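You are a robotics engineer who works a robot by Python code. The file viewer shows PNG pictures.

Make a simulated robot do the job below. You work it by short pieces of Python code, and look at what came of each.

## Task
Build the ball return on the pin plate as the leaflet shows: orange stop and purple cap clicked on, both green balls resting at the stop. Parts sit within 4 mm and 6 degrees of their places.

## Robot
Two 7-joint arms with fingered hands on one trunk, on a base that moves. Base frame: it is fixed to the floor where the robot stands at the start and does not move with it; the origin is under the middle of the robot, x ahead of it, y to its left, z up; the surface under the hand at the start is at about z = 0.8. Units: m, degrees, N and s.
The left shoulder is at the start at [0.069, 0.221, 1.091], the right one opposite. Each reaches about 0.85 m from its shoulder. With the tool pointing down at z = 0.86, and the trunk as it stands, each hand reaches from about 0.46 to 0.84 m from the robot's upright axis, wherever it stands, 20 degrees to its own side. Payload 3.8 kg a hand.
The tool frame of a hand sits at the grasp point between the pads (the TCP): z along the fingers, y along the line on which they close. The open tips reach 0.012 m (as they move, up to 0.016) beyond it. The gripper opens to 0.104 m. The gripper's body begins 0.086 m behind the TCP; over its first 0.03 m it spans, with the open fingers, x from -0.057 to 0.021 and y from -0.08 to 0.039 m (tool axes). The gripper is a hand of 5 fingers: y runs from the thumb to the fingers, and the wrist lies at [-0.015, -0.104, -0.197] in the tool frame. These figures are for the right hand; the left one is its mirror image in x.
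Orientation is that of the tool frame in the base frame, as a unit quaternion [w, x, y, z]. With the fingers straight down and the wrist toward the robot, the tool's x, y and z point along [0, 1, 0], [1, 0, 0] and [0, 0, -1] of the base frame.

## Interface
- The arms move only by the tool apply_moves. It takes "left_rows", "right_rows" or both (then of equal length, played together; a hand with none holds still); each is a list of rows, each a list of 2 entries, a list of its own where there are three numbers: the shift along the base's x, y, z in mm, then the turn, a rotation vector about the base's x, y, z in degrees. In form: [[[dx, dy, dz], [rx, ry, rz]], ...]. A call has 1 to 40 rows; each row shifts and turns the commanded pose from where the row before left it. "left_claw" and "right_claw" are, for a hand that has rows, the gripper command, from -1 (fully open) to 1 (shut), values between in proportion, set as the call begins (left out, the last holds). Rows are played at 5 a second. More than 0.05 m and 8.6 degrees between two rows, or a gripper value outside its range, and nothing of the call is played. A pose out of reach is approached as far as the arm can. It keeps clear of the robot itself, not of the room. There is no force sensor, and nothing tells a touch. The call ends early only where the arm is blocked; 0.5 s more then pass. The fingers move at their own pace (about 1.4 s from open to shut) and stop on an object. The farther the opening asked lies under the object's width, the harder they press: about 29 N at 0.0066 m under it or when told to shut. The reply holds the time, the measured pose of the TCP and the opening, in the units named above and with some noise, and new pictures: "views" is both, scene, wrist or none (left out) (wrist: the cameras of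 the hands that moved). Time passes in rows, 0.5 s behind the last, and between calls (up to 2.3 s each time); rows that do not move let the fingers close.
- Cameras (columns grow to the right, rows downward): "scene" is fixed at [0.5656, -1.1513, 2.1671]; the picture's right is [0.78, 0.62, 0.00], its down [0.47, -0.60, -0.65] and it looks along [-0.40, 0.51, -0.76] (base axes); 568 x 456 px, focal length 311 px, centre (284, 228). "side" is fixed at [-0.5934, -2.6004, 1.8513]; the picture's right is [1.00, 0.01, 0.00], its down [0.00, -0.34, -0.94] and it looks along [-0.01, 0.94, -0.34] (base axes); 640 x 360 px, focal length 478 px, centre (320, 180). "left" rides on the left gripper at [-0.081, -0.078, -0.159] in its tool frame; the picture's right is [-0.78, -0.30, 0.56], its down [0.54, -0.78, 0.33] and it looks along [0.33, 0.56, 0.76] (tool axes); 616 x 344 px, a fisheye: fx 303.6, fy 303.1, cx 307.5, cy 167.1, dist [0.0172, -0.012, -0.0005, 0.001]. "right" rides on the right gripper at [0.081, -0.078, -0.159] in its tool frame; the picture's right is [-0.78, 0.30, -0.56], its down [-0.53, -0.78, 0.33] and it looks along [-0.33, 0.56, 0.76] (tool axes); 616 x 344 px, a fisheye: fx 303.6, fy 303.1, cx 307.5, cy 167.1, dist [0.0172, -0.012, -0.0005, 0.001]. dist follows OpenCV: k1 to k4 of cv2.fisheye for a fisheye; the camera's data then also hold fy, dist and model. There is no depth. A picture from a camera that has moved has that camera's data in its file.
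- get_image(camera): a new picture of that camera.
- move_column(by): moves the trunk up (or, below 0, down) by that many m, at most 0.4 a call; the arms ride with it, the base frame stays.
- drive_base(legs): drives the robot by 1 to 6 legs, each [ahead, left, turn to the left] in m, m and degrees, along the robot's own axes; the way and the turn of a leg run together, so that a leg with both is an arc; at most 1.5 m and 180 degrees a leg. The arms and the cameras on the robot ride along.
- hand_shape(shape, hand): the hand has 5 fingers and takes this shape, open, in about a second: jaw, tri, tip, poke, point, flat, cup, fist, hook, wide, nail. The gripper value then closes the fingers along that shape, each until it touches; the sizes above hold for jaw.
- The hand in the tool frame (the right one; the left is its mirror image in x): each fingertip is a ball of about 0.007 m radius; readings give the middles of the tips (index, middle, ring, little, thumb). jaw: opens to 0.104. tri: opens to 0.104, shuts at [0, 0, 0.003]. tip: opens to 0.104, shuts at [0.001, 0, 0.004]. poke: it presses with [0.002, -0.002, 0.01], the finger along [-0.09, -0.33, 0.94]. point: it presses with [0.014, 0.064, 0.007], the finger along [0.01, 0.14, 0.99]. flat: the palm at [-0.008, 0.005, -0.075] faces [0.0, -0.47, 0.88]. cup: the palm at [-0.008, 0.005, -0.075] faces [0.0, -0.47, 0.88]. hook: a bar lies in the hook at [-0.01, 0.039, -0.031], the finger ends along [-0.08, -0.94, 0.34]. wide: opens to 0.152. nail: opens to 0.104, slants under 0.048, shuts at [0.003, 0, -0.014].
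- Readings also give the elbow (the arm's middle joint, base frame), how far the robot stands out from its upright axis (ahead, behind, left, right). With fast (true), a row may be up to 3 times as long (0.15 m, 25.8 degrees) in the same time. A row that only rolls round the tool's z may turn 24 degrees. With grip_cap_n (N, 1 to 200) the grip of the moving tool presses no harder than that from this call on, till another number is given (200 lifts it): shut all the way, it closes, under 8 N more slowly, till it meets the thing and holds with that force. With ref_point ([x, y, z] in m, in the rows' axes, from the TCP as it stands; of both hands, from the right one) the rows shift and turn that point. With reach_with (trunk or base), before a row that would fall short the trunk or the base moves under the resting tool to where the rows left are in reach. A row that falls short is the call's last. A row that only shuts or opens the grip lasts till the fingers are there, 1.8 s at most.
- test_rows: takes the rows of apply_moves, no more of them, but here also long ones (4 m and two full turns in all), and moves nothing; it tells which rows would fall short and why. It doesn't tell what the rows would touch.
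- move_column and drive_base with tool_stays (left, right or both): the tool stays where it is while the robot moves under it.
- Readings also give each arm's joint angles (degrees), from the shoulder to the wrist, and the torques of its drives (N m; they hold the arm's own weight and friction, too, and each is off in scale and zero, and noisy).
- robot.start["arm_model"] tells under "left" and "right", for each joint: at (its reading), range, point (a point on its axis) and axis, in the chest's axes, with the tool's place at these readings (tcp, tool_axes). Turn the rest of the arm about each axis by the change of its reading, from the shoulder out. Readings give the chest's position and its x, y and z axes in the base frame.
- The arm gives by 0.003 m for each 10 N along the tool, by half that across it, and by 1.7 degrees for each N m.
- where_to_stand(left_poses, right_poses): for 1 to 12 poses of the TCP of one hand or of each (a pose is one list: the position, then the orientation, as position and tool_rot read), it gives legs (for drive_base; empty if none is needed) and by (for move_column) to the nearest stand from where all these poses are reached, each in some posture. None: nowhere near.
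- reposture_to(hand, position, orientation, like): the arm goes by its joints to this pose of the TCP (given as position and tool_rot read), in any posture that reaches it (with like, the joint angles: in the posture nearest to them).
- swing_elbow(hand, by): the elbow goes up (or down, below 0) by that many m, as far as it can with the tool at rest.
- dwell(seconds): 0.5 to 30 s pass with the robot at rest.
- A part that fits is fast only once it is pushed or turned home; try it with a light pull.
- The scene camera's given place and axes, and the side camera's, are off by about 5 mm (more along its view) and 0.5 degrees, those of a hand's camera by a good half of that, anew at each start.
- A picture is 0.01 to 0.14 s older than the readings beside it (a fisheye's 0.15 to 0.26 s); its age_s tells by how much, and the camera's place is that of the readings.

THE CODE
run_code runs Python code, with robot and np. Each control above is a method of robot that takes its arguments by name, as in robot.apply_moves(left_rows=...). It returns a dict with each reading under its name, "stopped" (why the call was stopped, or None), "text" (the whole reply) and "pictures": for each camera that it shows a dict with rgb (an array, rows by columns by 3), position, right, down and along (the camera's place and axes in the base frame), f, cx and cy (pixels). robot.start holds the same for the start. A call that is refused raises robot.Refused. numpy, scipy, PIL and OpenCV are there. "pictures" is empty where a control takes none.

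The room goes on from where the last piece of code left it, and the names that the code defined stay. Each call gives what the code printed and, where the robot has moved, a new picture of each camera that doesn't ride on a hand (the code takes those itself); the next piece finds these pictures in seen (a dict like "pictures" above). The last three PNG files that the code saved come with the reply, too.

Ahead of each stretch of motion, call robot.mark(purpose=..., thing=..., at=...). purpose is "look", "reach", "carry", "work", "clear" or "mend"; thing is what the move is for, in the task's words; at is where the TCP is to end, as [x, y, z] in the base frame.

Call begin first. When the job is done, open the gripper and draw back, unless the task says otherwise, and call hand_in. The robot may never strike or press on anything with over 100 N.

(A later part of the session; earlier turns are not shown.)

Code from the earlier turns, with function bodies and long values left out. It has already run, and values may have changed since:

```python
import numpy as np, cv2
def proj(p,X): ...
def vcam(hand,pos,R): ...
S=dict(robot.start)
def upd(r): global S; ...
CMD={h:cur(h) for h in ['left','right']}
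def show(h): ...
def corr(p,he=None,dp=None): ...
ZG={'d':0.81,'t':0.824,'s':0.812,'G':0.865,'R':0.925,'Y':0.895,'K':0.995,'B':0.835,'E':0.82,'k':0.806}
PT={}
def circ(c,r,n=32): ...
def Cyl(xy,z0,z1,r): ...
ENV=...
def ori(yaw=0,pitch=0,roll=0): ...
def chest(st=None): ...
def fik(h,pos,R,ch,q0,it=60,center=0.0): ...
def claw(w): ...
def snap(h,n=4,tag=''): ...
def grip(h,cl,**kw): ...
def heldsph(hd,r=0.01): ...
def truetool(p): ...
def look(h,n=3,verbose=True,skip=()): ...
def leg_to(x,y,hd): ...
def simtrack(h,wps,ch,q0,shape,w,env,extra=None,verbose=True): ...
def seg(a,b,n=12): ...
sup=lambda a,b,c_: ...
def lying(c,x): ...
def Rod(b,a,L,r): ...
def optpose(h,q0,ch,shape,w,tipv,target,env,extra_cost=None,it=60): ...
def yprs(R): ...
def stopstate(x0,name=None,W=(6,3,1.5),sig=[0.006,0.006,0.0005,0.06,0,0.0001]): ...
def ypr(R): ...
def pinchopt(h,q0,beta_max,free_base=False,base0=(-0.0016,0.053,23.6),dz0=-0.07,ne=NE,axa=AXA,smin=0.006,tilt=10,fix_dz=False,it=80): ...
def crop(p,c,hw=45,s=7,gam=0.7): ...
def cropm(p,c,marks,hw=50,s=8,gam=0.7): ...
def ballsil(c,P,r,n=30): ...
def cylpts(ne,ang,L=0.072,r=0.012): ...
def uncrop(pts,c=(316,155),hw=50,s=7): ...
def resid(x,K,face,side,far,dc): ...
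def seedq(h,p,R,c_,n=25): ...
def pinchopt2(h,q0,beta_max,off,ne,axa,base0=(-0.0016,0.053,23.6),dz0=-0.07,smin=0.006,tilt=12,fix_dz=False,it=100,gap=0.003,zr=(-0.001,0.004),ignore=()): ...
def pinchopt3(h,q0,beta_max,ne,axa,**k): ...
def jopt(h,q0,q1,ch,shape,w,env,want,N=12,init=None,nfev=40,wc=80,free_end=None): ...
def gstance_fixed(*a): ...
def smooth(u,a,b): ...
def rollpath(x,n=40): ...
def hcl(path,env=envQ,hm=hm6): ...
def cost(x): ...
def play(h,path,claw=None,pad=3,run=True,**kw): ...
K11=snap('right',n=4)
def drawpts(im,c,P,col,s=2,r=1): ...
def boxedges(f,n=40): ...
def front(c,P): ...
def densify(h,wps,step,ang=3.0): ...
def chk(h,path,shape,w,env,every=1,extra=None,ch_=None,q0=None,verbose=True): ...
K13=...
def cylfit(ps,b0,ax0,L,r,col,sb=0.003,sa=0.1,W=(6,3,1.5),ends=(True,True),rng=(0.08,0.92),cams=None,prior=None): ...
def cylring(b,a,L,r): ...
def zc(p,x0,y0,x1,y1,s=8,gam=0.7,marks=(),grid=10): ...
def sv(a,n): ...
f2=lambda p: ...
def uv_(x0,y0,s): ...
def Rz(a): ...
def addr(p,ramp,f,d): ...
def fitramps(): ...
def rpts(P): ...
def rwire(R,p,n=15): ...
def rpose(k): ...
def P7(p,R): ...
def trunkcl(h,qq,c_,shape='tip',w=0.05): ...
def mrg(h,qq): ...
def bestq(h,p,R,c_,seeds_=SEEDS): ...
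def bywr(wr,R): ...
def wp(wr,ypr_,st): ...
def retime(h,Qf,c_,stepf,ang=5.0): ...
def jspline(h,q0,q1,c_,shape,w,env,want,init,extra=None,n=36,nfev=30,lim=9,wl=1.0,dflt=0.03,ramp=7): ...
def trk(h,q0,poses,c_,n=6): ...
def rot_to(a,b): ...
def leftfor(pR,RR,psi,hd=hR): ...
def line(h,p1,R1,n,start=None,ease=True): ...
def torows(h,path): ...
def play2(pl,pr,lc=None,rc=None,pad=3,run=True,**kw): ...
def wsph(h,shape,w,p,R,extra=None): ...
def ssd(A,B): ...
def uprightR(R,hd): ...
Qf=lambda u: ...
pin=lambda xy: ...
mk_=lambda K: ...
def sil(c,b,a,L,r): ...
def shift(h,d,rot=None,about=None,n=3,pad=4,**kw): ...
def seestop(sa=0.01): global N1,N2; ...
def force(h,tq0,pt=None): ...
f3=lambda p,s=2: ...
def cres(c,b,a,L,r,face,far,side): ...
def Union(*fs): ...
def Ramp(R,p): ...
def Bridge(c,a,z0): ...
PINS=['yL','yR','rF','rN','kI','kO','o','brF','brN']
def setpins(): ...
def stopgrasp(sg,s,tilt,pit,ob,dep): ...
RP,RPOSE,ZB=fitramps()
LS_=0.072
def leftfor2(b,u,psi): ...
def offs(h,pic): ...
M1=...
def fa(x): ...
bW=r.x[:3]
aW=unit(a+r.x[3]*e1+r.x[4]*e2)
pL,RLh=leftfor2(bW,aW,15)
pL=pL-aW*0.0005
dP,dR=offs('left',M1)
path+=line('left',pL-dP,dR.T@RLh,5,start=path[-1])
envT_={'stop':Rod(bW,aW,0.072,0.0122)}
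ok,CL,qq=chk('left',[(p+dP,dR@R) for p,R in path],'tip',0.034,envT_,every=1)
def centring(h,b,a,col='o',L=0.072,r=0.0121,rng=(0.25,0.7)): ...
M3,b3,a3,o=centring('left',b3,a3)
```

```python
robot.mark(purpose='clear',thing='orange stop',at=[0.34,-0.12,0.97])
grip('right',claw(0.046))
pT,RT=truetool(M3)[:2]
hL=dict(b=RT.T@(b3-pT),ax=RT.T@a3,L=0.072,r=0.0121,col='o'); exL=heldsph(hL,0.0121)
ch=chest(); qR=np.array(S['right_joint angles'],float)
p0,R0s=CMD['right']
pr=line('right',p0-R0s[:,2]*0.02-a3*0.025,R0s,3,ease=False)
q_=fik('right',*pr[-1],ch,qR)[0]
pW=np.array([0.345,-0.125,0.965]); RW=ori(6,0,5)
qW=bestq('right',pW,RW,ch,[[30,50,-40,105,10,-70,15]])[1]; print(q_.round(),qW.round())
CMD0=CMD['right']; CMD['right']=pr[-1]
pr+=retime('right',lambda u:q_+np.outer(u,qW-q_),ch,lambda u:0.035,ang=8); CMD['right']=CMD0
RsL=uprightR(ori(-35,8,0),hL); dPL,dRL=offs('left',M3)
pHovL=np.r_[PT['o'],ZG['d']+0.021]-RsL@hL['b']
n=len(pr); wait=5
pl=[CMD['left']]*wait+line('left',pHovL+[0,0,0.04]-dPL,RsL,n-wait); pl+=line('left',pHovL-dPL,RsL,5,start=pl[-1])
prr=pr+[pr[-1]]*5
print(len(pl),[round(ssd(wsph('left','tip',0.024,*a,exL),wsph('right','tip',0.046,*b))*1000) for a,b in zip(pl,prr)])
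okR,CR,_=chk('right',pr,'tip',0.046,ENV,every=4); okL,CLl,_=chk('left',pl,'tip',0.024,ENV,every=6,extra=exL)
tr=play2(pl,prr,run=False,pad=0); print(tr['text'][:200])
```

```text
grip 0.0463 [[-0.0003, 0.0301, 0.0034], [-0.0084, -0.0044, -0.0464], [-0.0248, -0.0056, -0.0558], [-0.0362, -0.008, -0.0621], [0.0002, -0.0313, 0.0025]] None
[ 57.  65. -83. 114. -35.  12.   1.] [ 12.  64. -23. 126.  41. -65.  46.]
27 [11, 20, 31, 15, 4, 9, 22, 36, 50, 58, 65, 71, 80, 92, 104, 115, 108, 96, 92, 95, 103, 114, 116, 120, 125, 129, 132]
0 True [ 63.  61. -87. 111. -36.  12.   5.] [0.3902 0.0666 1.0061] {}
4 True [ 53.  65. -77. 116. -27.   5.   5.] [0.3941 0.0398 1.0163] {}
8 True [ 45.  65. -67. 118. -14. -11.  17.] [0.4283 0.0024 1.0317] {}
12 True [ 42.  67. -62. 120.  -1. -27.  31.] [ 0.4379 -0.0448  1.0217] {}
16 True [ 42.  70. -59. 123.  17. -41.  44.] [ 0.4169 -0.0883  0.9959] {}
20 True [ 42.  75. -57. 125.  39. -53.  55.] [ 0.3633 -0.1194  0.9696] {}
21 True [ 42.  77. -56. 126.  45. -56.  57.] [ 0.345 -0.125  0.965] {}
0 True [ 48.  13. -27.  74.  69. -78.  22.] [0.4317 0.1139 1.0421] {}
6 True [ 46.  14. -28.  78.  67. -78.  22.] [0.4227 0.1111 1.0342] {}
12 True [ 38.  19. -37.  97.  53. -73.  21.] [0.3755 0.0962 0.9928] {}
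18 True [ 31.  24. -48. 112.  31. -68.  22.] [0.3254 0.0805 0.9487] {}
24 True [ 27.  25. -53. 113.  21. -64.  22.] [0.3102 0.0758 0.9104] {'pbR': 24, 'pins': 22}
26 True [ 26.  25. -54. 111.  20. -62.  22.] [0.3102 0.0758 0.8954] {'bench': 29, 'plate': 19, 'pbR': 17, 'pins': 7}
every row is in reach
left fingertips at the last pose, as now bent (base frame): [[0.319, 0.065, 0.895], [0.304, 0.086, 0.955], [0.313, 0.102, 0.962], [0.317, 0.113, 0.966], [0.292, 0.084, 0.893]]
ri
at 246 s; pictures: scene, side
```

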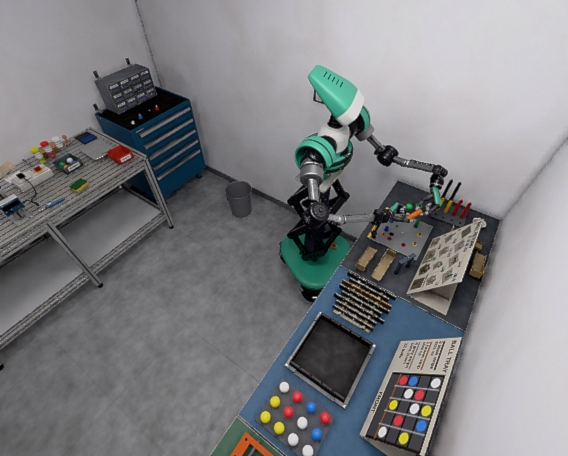

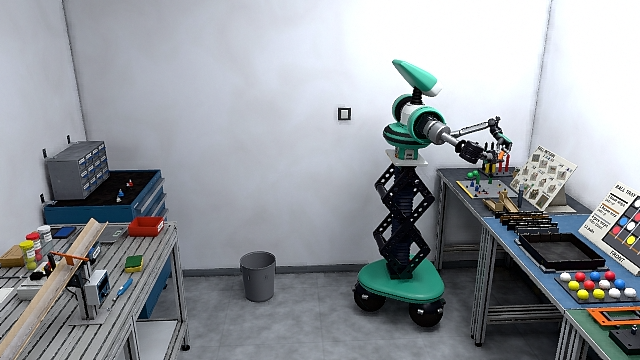

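```python
pa=p0-R0s[:,2]*0.02-a3*0.02; pb=p0+np.array([-0.04,-0.085,-0.012])
pr=line('right',pa,R0s,2,ease=False)+line('right',pb,R0s,3,start=(pa,R0s),ease=False)
q_=fik('right',*pr[-1],ch,qR)[0]; qW=fik('right',pW,RW,ch,np.array([45,70,-62,124,35,-58,55.]))[0]
CMD0=CMD['right']; CMD['right']=pr[-1]
pr+=retime('right',lambda u:q_+np.outer(u,qW-q_),ch,lambda u:0.035,ang=8.2); CMD['right']=CMD0
n=len(pr); wait=6
pl=[CMD['left']]*wait+line('left',pHovL+[0,0,0.04]-dPL,RsL,n-wait); pl+=line('left',pHovL-dPL,RsL,5,start=pl[-1])
prr=pr+[pr[-1]]*5
hh=[round(ssd(wsph('left','tip',0.024,*a,exL),wsph('right','tip',0.046,*b))*1000) for a,b in zip(pl,prr)]; print(len(pl),hh)
okR,CR,_=chk('right',pr,'tip',0.046,ENV,every=6); okL,CLl,_=chk('left',pl,'tip',0.024,ENV,every=30,extra=exL)
tr=play2(pl,prr,run=False,pad=0); print(tr['text'][:60])
if okR and okL and min(hh[1:])>15 and CR.min()>0.02 and CLl.min()>0.004 and 'every row' in tr['text']:
    robot.mark(purpose='carry',thing='orange stop',at=list(map(float,pHovL)))
    play2(pl,prr,pad=5)
    P1=look('left',skip=('gF','gN','bL','bR')); P2=look('right',skip=('gF','gN','bL','bR'))
    sv(np.vstack([f2(P1),f2(P2)]),'a.png')
```

```text
28 [14, 27, 37, 53, 70, 64, 61, 64, 70, 81, 93, 105, 107, 109, 113, 119, 127, 134, 121, 109, 106, 108, 114, 116, 120, 125, 129, 132]
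0 True [ 62.  62. -87. 112. -36.  12.   5.] [0.3866 0.0639 1.0058] {}
6 True [ 45.  74. -71. 117. -18.  12.  -3.] [ 0.3835 -0.0227  1.0087] {}
12 True [ 44.  75. -66. 120.   5. -12.  19.] [ 0.4185 -0.0717  1.0104] {}
18 True [ 44.  76. -62. 123.  28. -38.  42.] [ 0.3944 -0.1115  0.9832] {}
22 True [ 45.  77. -60. 126.  45. -55.  58.] [ 0.345 -0.125  0.965] {}
0 True [ 48.  13. -27.  74.  69. -78.  22.] [0.4317 0.1139 1.0421] {}
27 True [ 26.  25. -54. 111.  20. -62.  22.] [0.3102 0.0758 0.8954] {'bench': 29, 'plate': 19, 'pbR': 17, 'pins': 7}
every row is in reach
left fingertips at the last pose, as n
left t 253.2 pos [0.3069 0.0725 0.8948] err mm [-3.3 -3.3 -0.6] rot err [-0.1  0.2 -0. ] w 0.0195 q [26.0, 24.3, -53.7, 110.9, 20.1, -61.8, 21.8] elbow [0.0105, 0.4149, 1.0217] tq [10.63, -3.47, 5.42, 7.76, -0.13, 0.93, 0.05] stopped None
right t 253.2 pos [ 0.3474 -0.1226  0.9669] err mm [2.4 2.4 1.9] rot err [ 0.  -0.1 -0.2] w 0.0462 q [47.3, 76.7, -62.4, 125.4, 44.7, -55.3, 58.6] elbow [0.0263, -0.4036, 1.2131] tq [11.53, 4.71, 6.74, 1.93, -0.45, 0.8, -0.38] stopped None
   pnp ['rF', 'kO'] [-0.03 -0.6   0.45  0.02 -0.   -0.09] res 0.52
   pnp ['yL', 'yR', 'rF', 'rN', 'o', 'kO'] [ 0.23  0.53 -0.22 -0.08  0.01 -0.04] res 0.32
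at 253 s; pictures: scene, side, a.png
```

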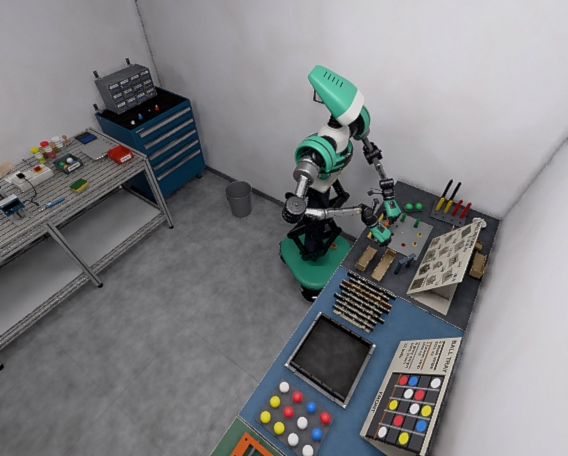

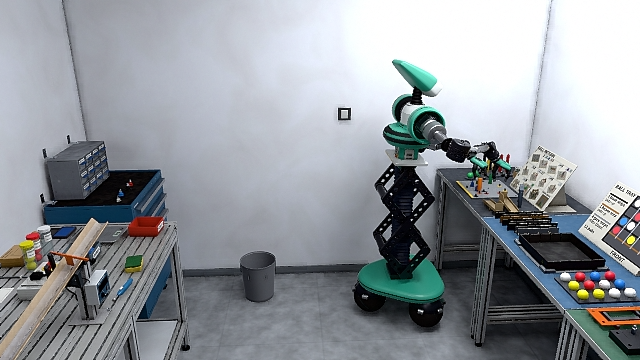

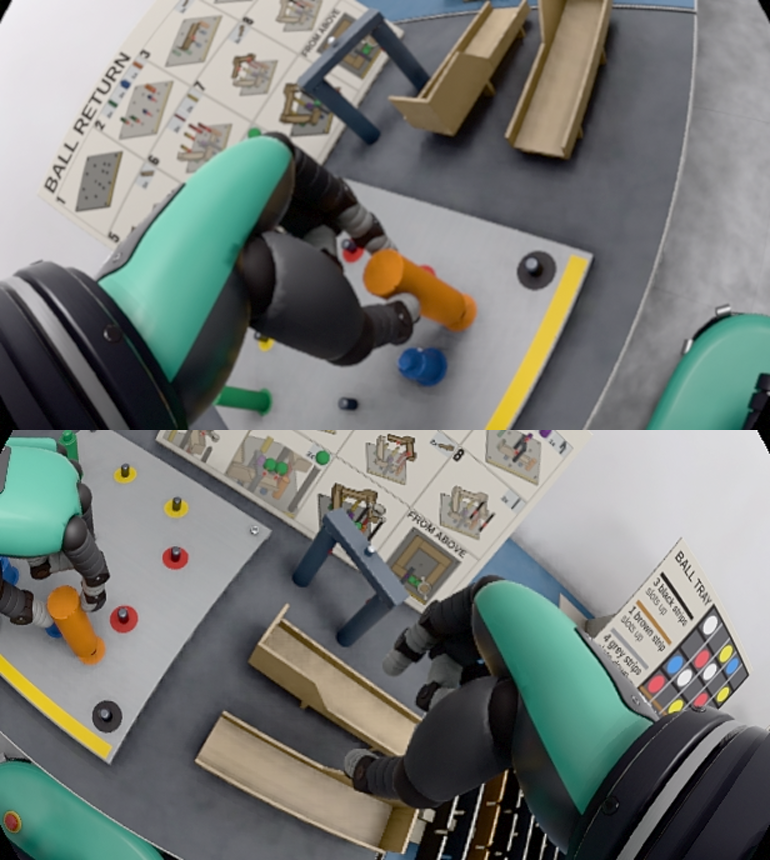

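```python
def seestop2(sa=0.02,sb=0.0015):
    global P1,P2
    P1=look('left',skip=('gF','gN','bL','bR','o')); P2=look('right',skip=('gF','gN','bL','bR','o'))
    pT,RT=truetool(P1)[:2]; b0=pT+RT@hL['b']; a0=RT@hL['ax']
    b,a,sd,info=cylfit([P1,P2],b0,a0,0.072,0.0121,'o',sb=sb,sa=sa,W=(3,1.5,1.5),rng=(0.12,0.8),ends=(False,True))
    O=np.r_[PT['o'],ZG['d']]; print('model',(b0-O)*1000,a0,'fit',(b-O)*1000,a,sd*1000)
    mk_=lambda K:[(proj(corr(K),cylring(b,a,0.072,0.0121)),(0,255,255)),(proj(corr(K),sil(corr(K),b,a,0.072,0.0121)),(0,255,255)),(proj(corr(K),circ(O,0.013)),(0,0,255))]
    sv(np.hstack([zc(P1,280,190,400,280,s=8,marks=mk_(P1)),zc(P2,25,110,100,200,s=8,marks=mk_(P2))]),'a.png')
    return b,a
b,a=seestop2()
```

```text
pnp ['rF', 'kO'] [-0.04 -0.61  0.45  0.02 -0.   -0.09] res 0.52
   pnp ['yL', 'yR', 'rF', 'rN', 'kO'] [ 0.23  0.51 -0.23 -0.08  0.01 -0.04] res 0.33
model [-2.2968 -0.0518 19.6298] [0.0044 0.0035 1.    ] fit [-3.0833  0.0409 20.1841] [-0.0021  0.0019  1.    ] [0.1481 0.125  0.3093 2.8513 3.6641]
at 253 s; pictures: a.png
```

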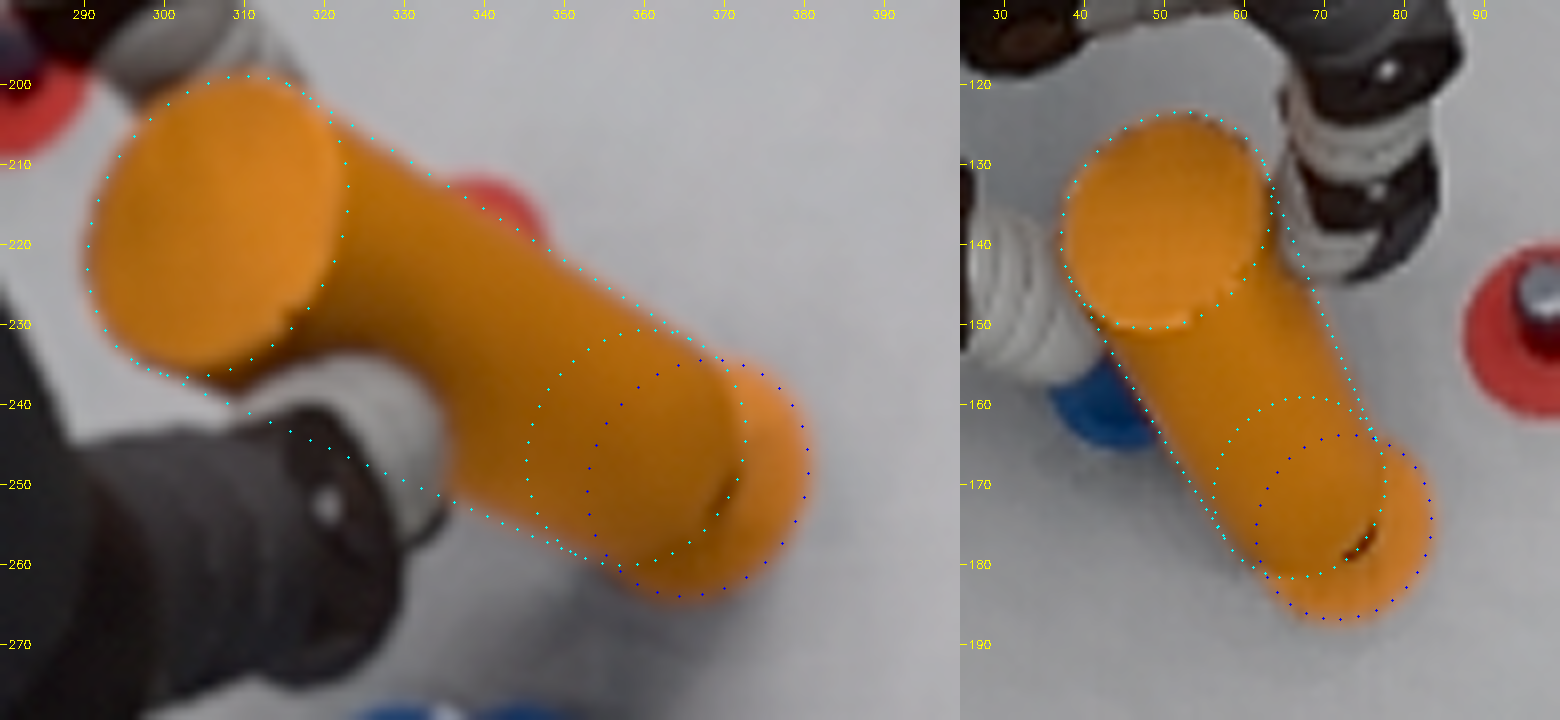

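```python
pT,RT=truetool(P1)[:2]; hL.update(b=RT.T@(b-pT),ax=RT.T@a)
shift('left',np.r_[PT['o'],ZG['d']+0.0142]-b,n=2,pad=4)
b,a=seestop2(sb=0.001,sa=0.01)
```

```text
left t 254.5 pos [0.3114 0.0723 0.8909] err mm [-1.9 -3.4  1.5] rot err [-0.1  0.2 -0. ] w 0.0195 q [26.1, 23.9, -53.9, 109.5, 20.1, -60.8, 21.4] elbow [0.0116, 0.4135, 1.0218] tq [10.6, -2.47, 5.87, 6.86, -0.17, 0.96, 0.09] stopped None
   pnp ['yL', 'kO'] [ 0.5  -0.92 -0.81  0.03  0.   -0.06] res 0.68
   pnp ['yL', 'yR', 'rF', 'rN', 'kO'] [ 0.24  0.54 -0.27 -0.09  0.01 -0.03] res 0.35
model [ 0.5985 -0.7363 14.0856] [-0.0013  0.0021  1.    ] fit [ 0.355  -0.7526 14.6478] [-0.0055  0.002   1.    ] [0.1414 0.1191 0.2859 2.6582 3.3249]
at 255 s; pictures: scene, side, a.png
```

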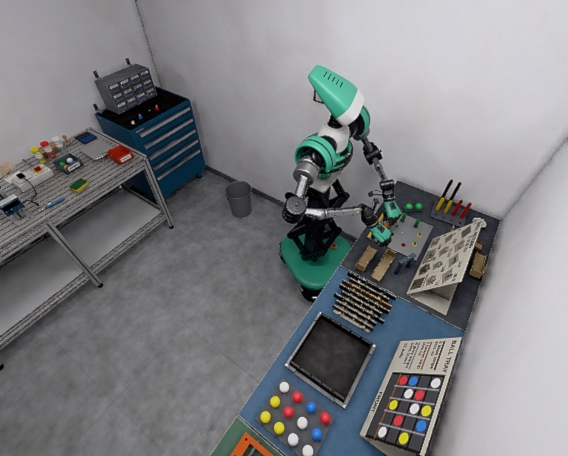

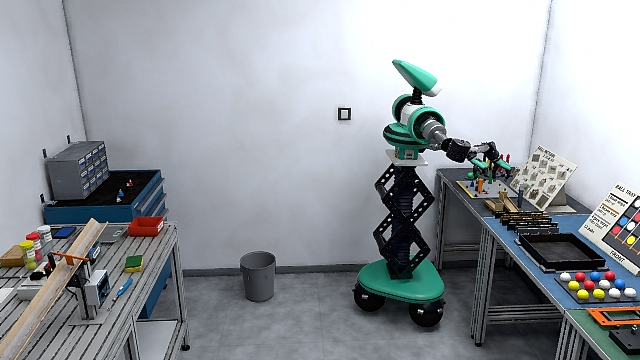

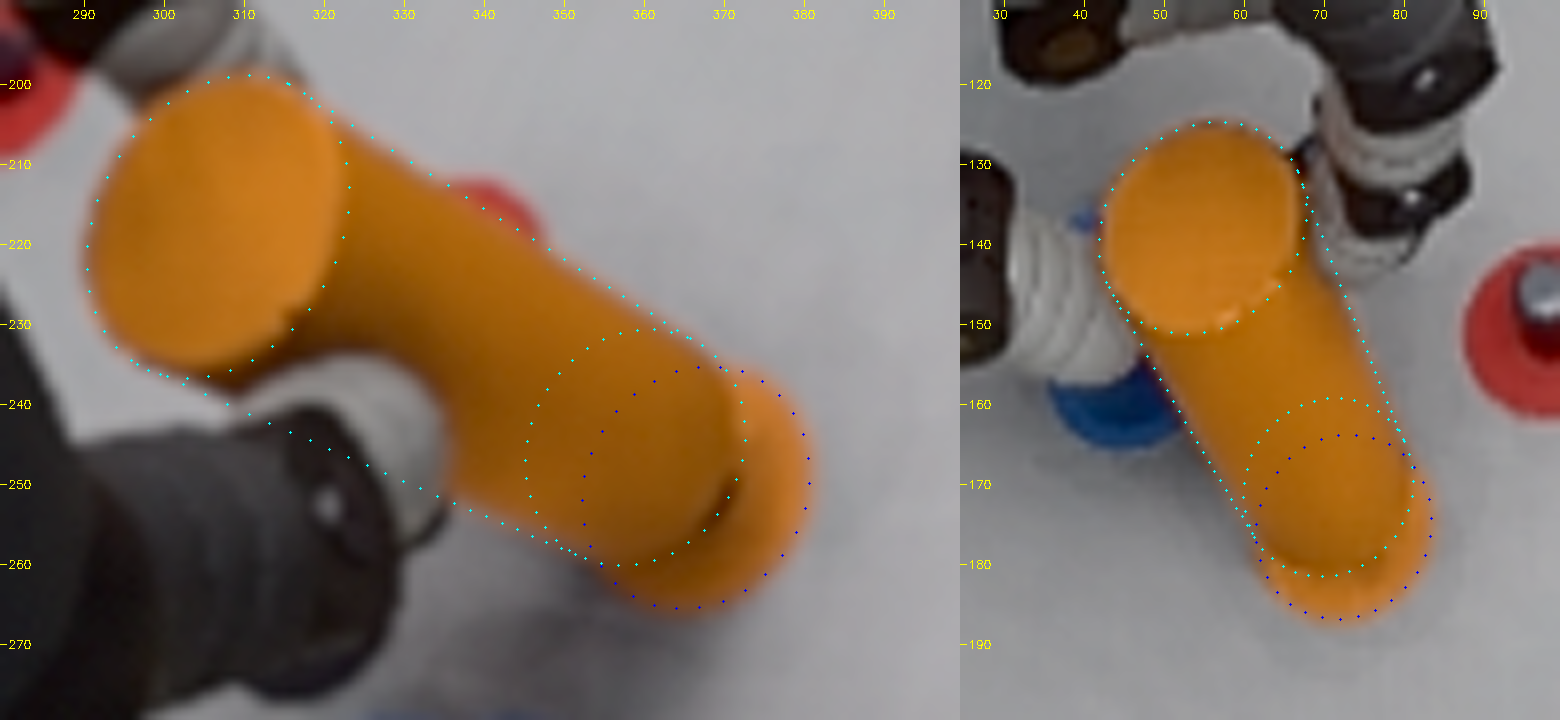

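```python
tq0=np.array(S['left_joint torques']); p0,R0s=CMD['left']
robot.mark(purpose='work',thing='orange stop',at=list(map(float,p0+[0,0,-0.015])))
play('left',[(p0+[-0.0003,0.0007,-z],R0s) for z in (0.001,0.003,0.0055,0.008,0.0105)],pad=3)
print(force('left',tq0),S['left_fingertips'][::4])
b,a=seestop2(sb=0.002,sa=0.02)
```

```text
left t 256.2 pos [0.3109 0.0735 0.8794] err mm [-2.1 -2.9  0.5] rot err [-0.1  0.2 -0. ] w 0.0195 q [25.4, 24.1, -54.1, 108.6, 19.7, -59.4, 21.2] elbow [0.0085, 0.4141, 1.0209] tq [10.03, -2.05, 5.6, 7.9, -0.23, 0.93, 0.09] stopped None
[ 1.9 -1.4 -2.5] [[0.001, 0.0135, 0.0038], [0.0003, -0.0188, 0.002]]
   pnp ['kO'] [ 0.4   0.12 -0.18 -0.02  0.05 -0.  ] res 0.28
   pnp ['yL', 'yR', 'rF', 'rN', 'kO'] [ 0.29  0.6  -0.26 -0.08  0.02 -0.03] res 0.36
model [0.476  0.4963 4.3966] [-0.0016  0.0009  1.    ] fit [0.0954 0.34   5.4951] [-0.0059  0.0011  1.    ] [0.1498 0.1058 0.2654 2.3787 3.5256]
at 256 s; pictures: scene, side, a.png
```

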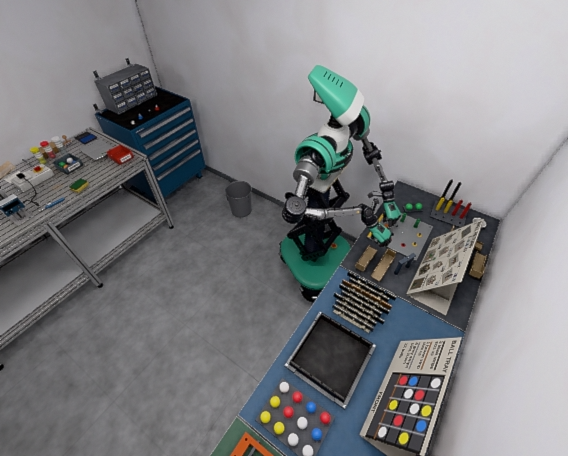

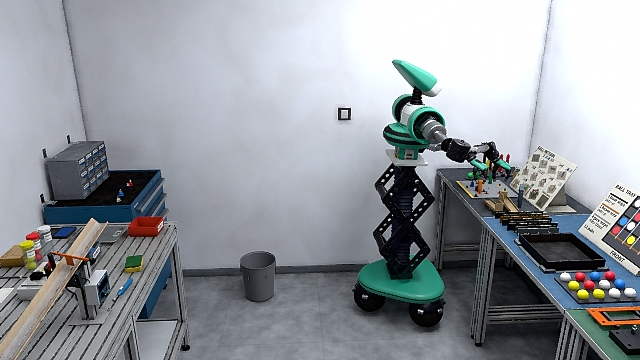

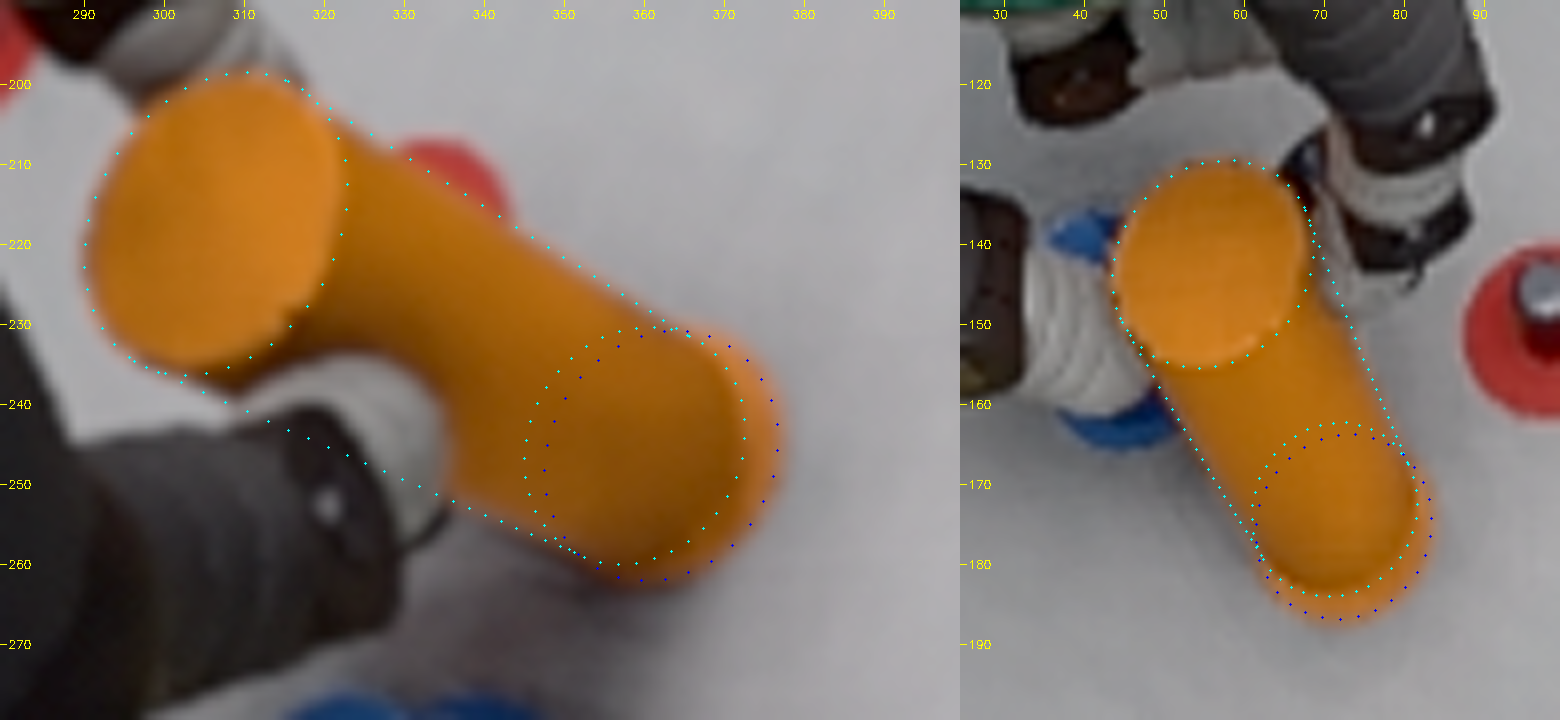

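```python
tq0=(tq0+np.array(S['left_joint torques']))/2; p0,R0s=CMD['left']
play('left',[(p0+[0,0,-z],R0s) for z in (0.0,0.0,0.002,0.004,0.0055,0.007)],pad=3,grip_cap_n=20)
print(force('left',tq0),S['left_fingertips'][::4])
b,a=seestop2(sb=0.002,sa=0.02); pT,RT=truetool(P1)[:2]; print('in hand',RT.T@(b-pT),hL['b'])
```

```text
left t 258.2 pos [0.3113 0.0753 0.8745] err mm [-1.7 -1.1  2.6] rot err [-0.1  0.2 -0. ] w 0.0172 q [25.1, 24.0, -54.3, 107.8, 19.4, -58.4, 21.1] elbow [0.0082, 0.4137, 1.019] tq [9.14, -1.6, 4.48, 6.0, -0.21, 0.72, 0.03] stopped None
[-1.2  1.   4.1] [[-0.0004, 0.0136, 0.0038], [-0.0007, -0.02, 0.0023]]
   pnp ['kO'] [-0.1  -0.64  0.12  0.06 -0.02 -0.02] res 0.39
   pnp ['yL', 'yR', 'rF', 'rN', 'kO'] [ 0.26  0.48 -0.17 -0.09  0.01 -0.05] res 0.37
model [ 0.1617  0.6405 -1.2873] [-0.0017  0.0023  1.    ] fit [ 0.2522  0.1444 -0.4643] [-0.0095  0.0039  0.9999] [0.1524 0.0985 0.2741 2.4051 3.7938]
in hand [ 0.0013 -0.0093  0.0646] [ 0.0017 -0.0098  0.0653]
at 258 s; pictures: scene, side, a.png
```

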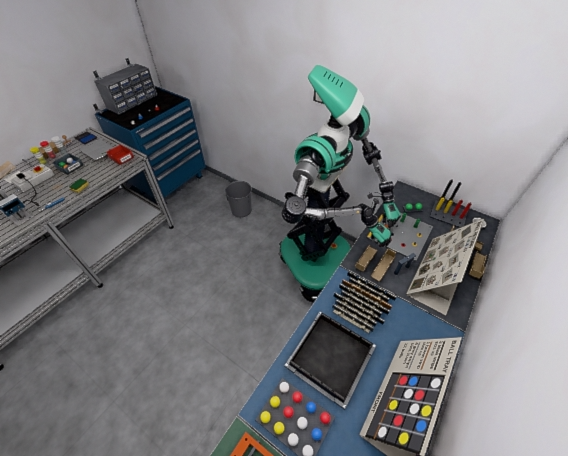

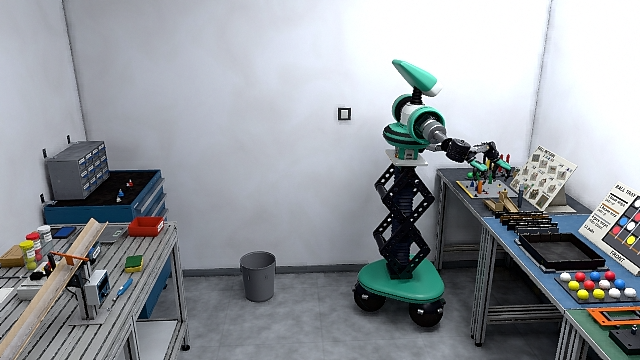

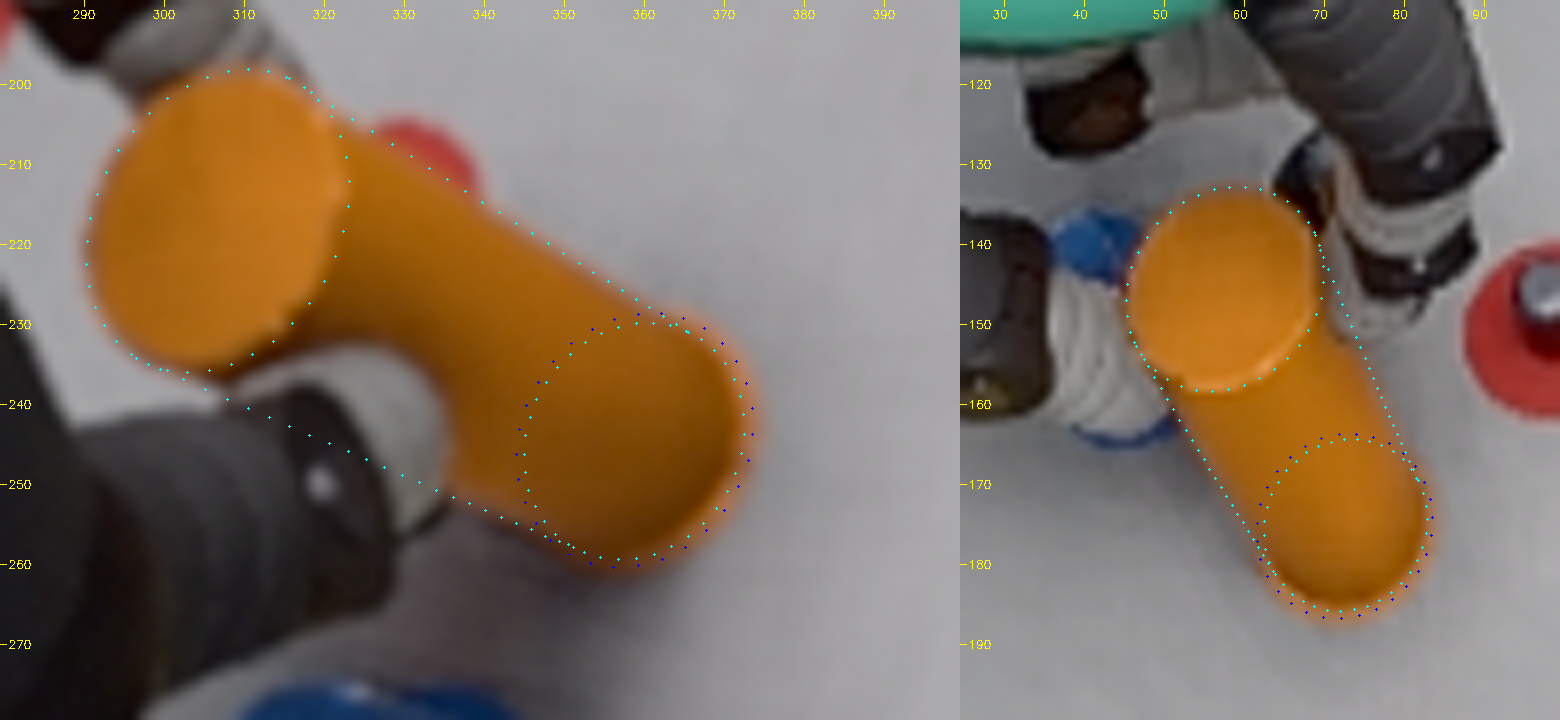

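```python
p0,R0s=CMD['left']; bprev=b.copy(); P2a=P2
play('left',[(p0+[0,0,-z],R0s) for z in (0.0015,0.003,0.0045)],pad=3)
print(force('left',tq0),S['left_fingertips'][::4])
b,a=seestop2(sb=0.002,sa=0.02); pT,RT=truetool(P1)[:2]; print('in hand',RT.T@(b-pT),hL['b'],(b-bprev)*1000)
```

```text
left t 259.5 pos [0.3097 0.0743 0.8733] err mm [-3.3 -2.1  5.9] rot err [-0.2  0.1 -0. ] w 0.0173 q [24.9, 23.9, -54.3, 107.6, 19.1, -58.1, 21.1] elbow [0.0049, 0.4132, 1.0209] tq [7.15, -1.4, 3.29, 4.98, 0.27, 0.25, 0.06] stopped None
[0.5 1.8 7.5] [[-0.0004, 0.0136, 0.0038], [-0.0011, -0.0175, 0.0024]]
   pnp ['kO'] [ 0.13 -1.64  0.07  0.12  0.01 -0.04] res 0.91
   pnp ['yL', 'yR', 'rF', 'rN', 'kO'] [ 0.29  0.58 -0.25 -0.09  0.01 -0.04] res 0.4
model [ 0.1611  0.2922 -2.3675] [-0.004   0.0028  1.    ] fit [ 0.0139  0.2799 -1.2935] [ 0.0018 -0.0025  1.    ] [0.161  0.1024 0.285  2.6056 3.8773]
in hand [ 0.0016 -0.0098  0.0643] [ 0.0017 -0.0098  0.0653] [-0.2383  0.1355 -0.8292]
at 260 s; pictures: scene, side, a.png
```

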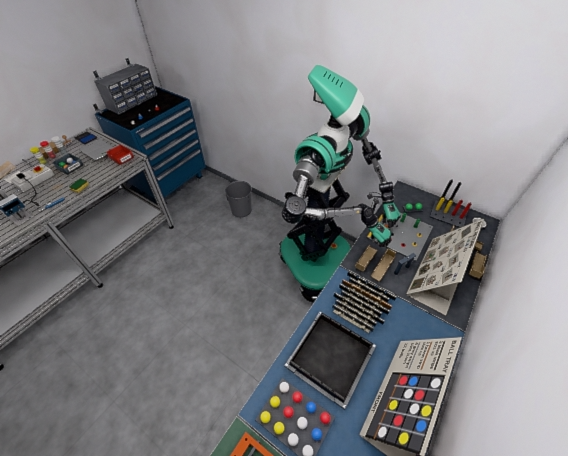

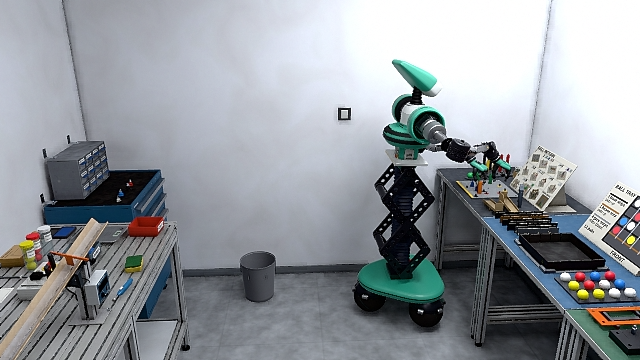

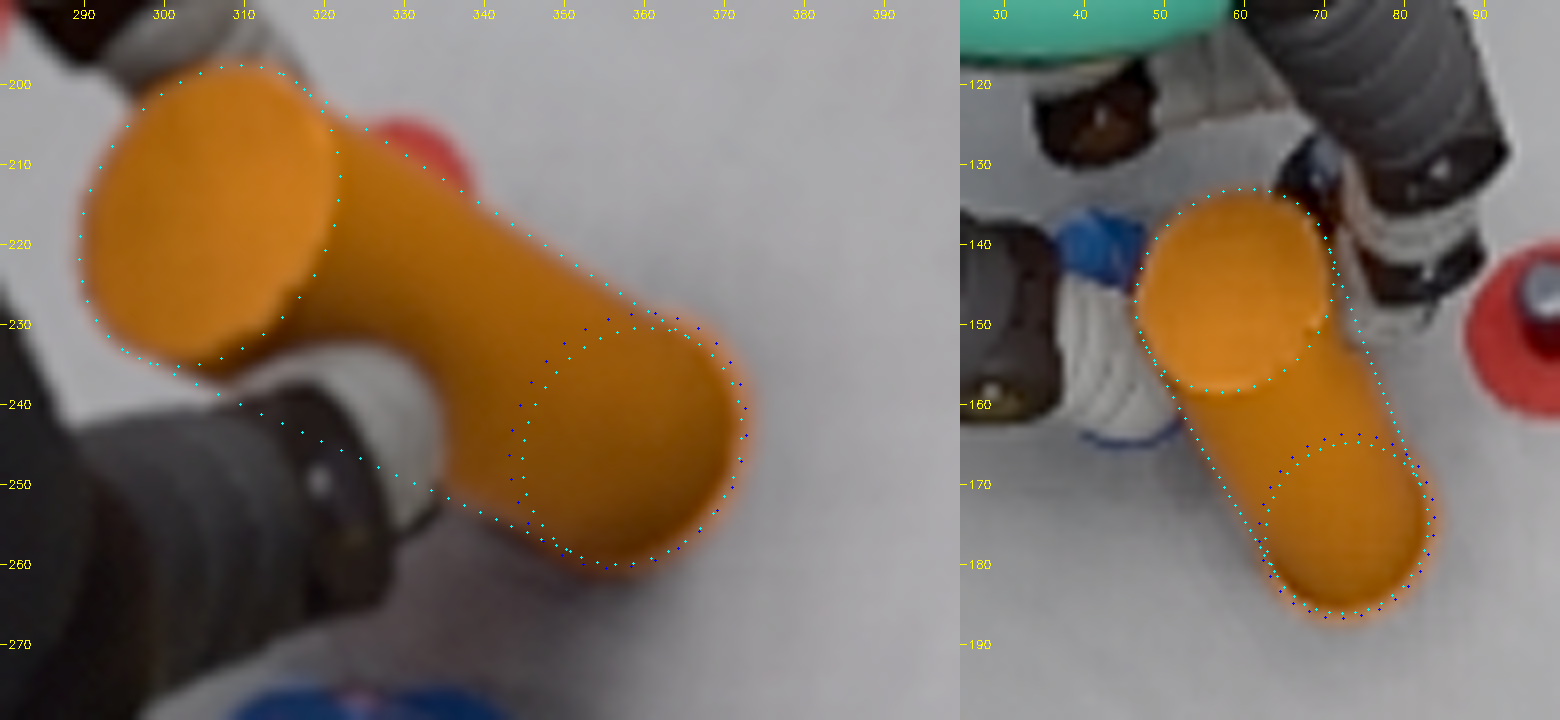

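```python
p0,R0s=CMD['left']
play('left',[(p0+[0,0,-z],R0s) for z in (0.0015,0.003)],pad=2); print(force('left',tq0))
Pa=snap('right',n=3)
p0,R0s=CMD['left']
play('left',[(p0+[0,0,z],R0s) for z in (0.003,0.006,0.0085,0.0105,0.012)],pad=4); print(force('left',tq0),S['left_fingertips'][::4])
b,a=seestop2(sb=0.002,sa=0.02); pT,RT=truetool(P1)[:2]; print('in hand',RT.T@(b-pT),hL['b'],(b-bprev)*1000)
sv(np.hstack([zc(K,25,110,100,200,s=7) for K in (P2a,Pa,P2)]),'b.png')
```

```text
left t 260.4 pos [0.3095 0.0742 0.8728] err mm [-3.5 -2.2  8.4] rot err [-0.2 -0.1 -0. ] w 0.0173 q [24.8, 23.9, -54.3, 107.5, 18.9, -57.9, 21.1] elbow [0.0037, 0.4151, 1.0196] tq [5.06, -0.74, 1.98, 3.49, 0.43, -0.27, 0.13] stopped None
[ 0.8  2.2 11.7]
left t 262.3 pos [0.3111 0.0744 0.8758] err mm [-1.9 -2.  -0.6] rot err [-0.2  0.3 -0.1] w 0.0167 q [24.9, 23.9, -54.2, 107.9, 19.2, -58.7, 21.1] elbow [0.0076, 0.4122, 1.0176] tq [12.06, -4.92, 6.13, 10.71, 0.15, 1.73, 0.22] stopped None
[ 2.7  0.9 -7.3] [[-0.0004, 0.0136, 0.0038], [-0.0002, -0.018, 0.0017]]
   pnp ['kO'] [ 0.2   0.42 -0.14 -0.05  0.03  0.01] res 0.3
   pnp ['yL', 'yR', 'rF', 'rN', 'kO'] [-0.07 -0.65  0.8   0.05  0.03 -0.06] res 0.48
model [ 0.1434  0.1436 -1.9608] [ 0.0003 -0.0007  1.    ] fit [ 0.0236  0.0235 -1.3464] [-0.0034 -0.0038  1.    ] [0.1539 0.099  0.2776 2.4604 3.5885]
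in hand [ 0.0015 -0.0097  0.0647] [ 0.0017 -0.0098  0.0653] [-0.2286 -0.1209 -0.8821]
at 262 s; pictures: scene, side, a.png, b.png
```

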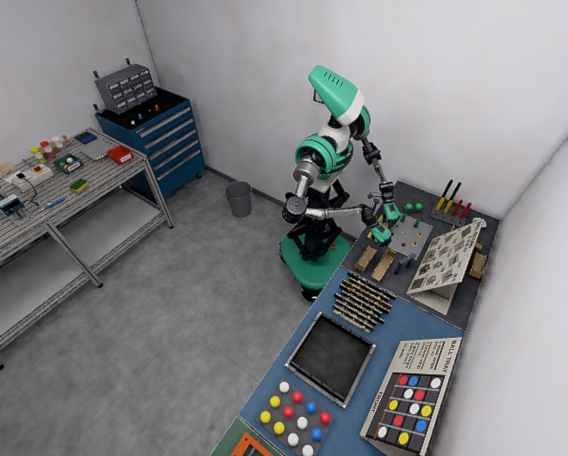

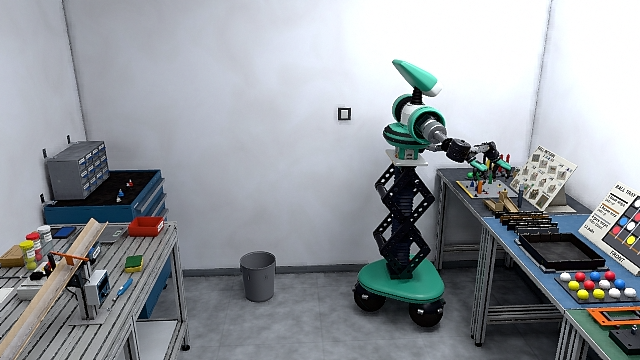

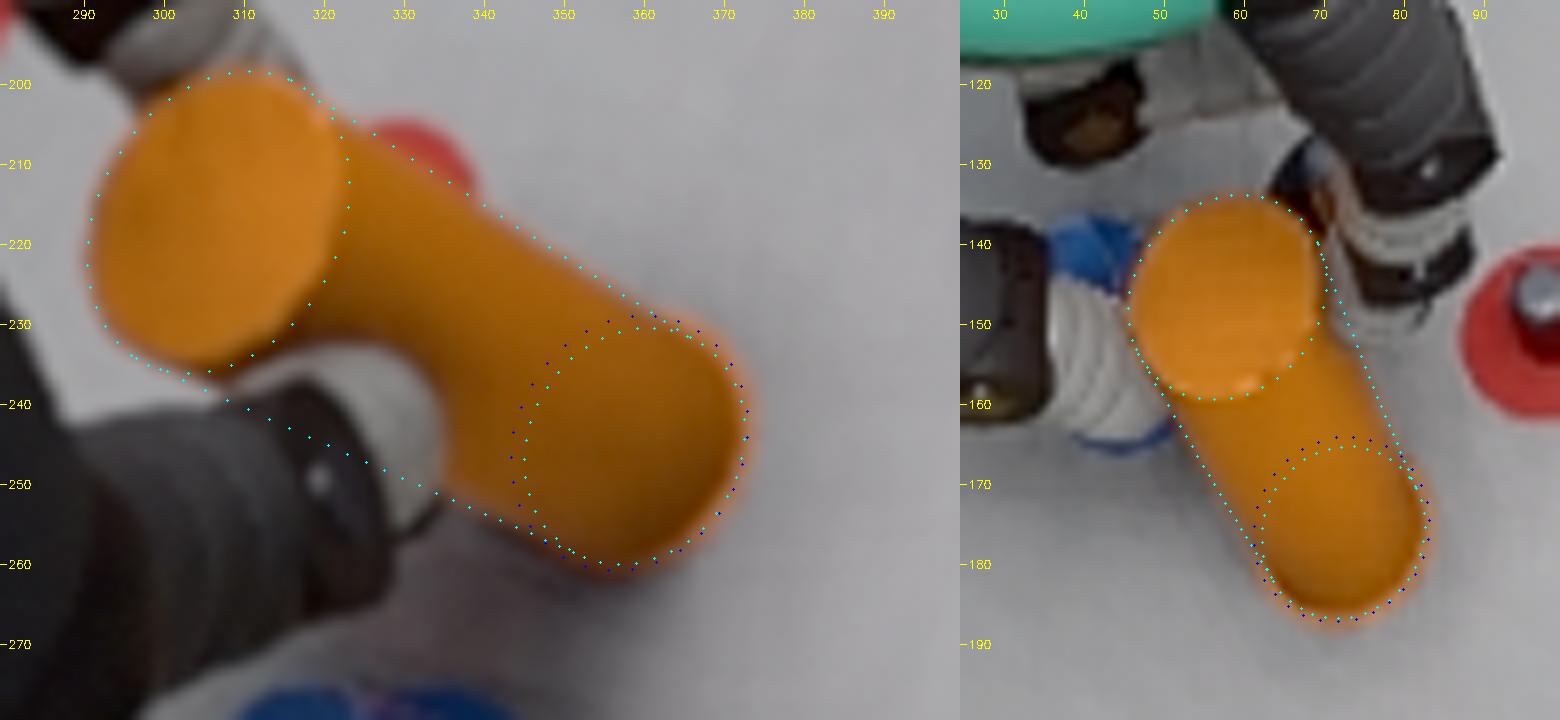

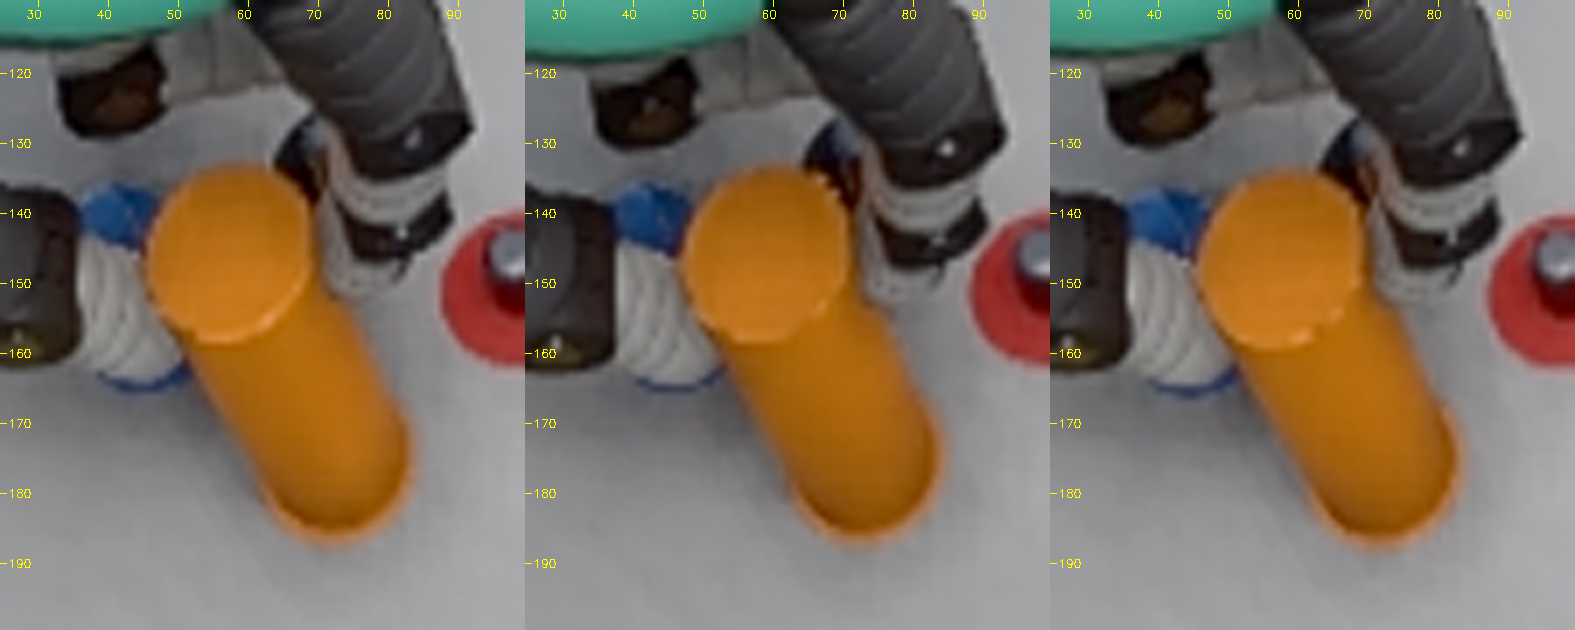

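```python
ENV['pstop']=Cyl(PT['o'],0.809,0.8805,0.012); PINS.remove('o'); setpins()
p0,R0s=CMD['left']; ch=chest()
key=np.array([[0.3085,0.074,0.88],[0.2996,0.196,0.85],[0.27,0.26,0.90],[0.32,0.265,0.9]])
pPark=np.array([0.45,0.335,1.09]); RPark=ori(-22,-2,-18)
print(proj(vcam('left',pPark,RPark),key).round().tolist())
pl=[(p0+[0,0,-0.002],R0s)]*3+line('left',p0+[0,0,0.04],R0s,4,ease=False); pl+=line('left',pPark,RPark,11,start=pl[-1])
okL,CLl,qq=chk('left',pl[6:],'tip',0.036,ENV,every=4)
tr=play('left',pl,run=False,pad=0); print(tr['text'][:60])
if okL and CLl.min()>0.012 and 'every row' in tr['text']:
    robot.mark(purpose='clear',thing='orange stop',at=list(map(float,pPark)))
    play('left',pl,claw=claw(0.036),pad=0)
R_,p_=rpose('A'); boss=np.vstack([cylring(R_@np.array([x,0,0])+p_,np.array([0,0,1.]),0.012,0.008) for x in (RP['xl'],RP['xh'])])
sv(np.hstack([zc(K13,95,115,145,165,s=14,gam=0.45,marks=[(proj(corr(K13),boss),(255,0,0))]),zc(K11,120,180,170,230,s=14,gam=0.45,marks=[(proj(corr(K11),boss),(255,0,0))])]),'a.png')
```

```text
[[553.0, 194.0], [506.0, 270.0], [503.0, 321.0], [471.0, 298.0]]
0 True [ 28.  24. -52. 113.  22. -65.  21.] [0.313  0.0764 0.9164] {'pstop': 24}
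4 True [ 34.  32. -41. 111.  43. -69.  16.] [0.3581 0.1615 0.9735] {}
8 True [ 46.  36. -29.  95.  64. -78.   6.] [0.4194 0.2773 1.0513] {'wallL': 20}
11 True [ 55.  36. -27.  80.  69. -84.   1.] [0.45  0.335 1.09 ] {'wallL': 21}
every row is in reach
left fingertips at the last pose, as n
left t 266.3 pos [0.4482 0.3333 1.0909] err mm [-1.8 -1.7  0.9] rot err [-0.3  0.  -0. ] w 0.0355 q [54.9, 35.6, -26.5, 80.6, 69.4, -84.1, 0.9] elbow [0.0875, 0.4833, 1.1431] tq [15.55, 3.01, 6.5, 5.83, 0.32, 0.92, 0.15] stopped None
at 266 s; pictures: scene, side, a.png
```

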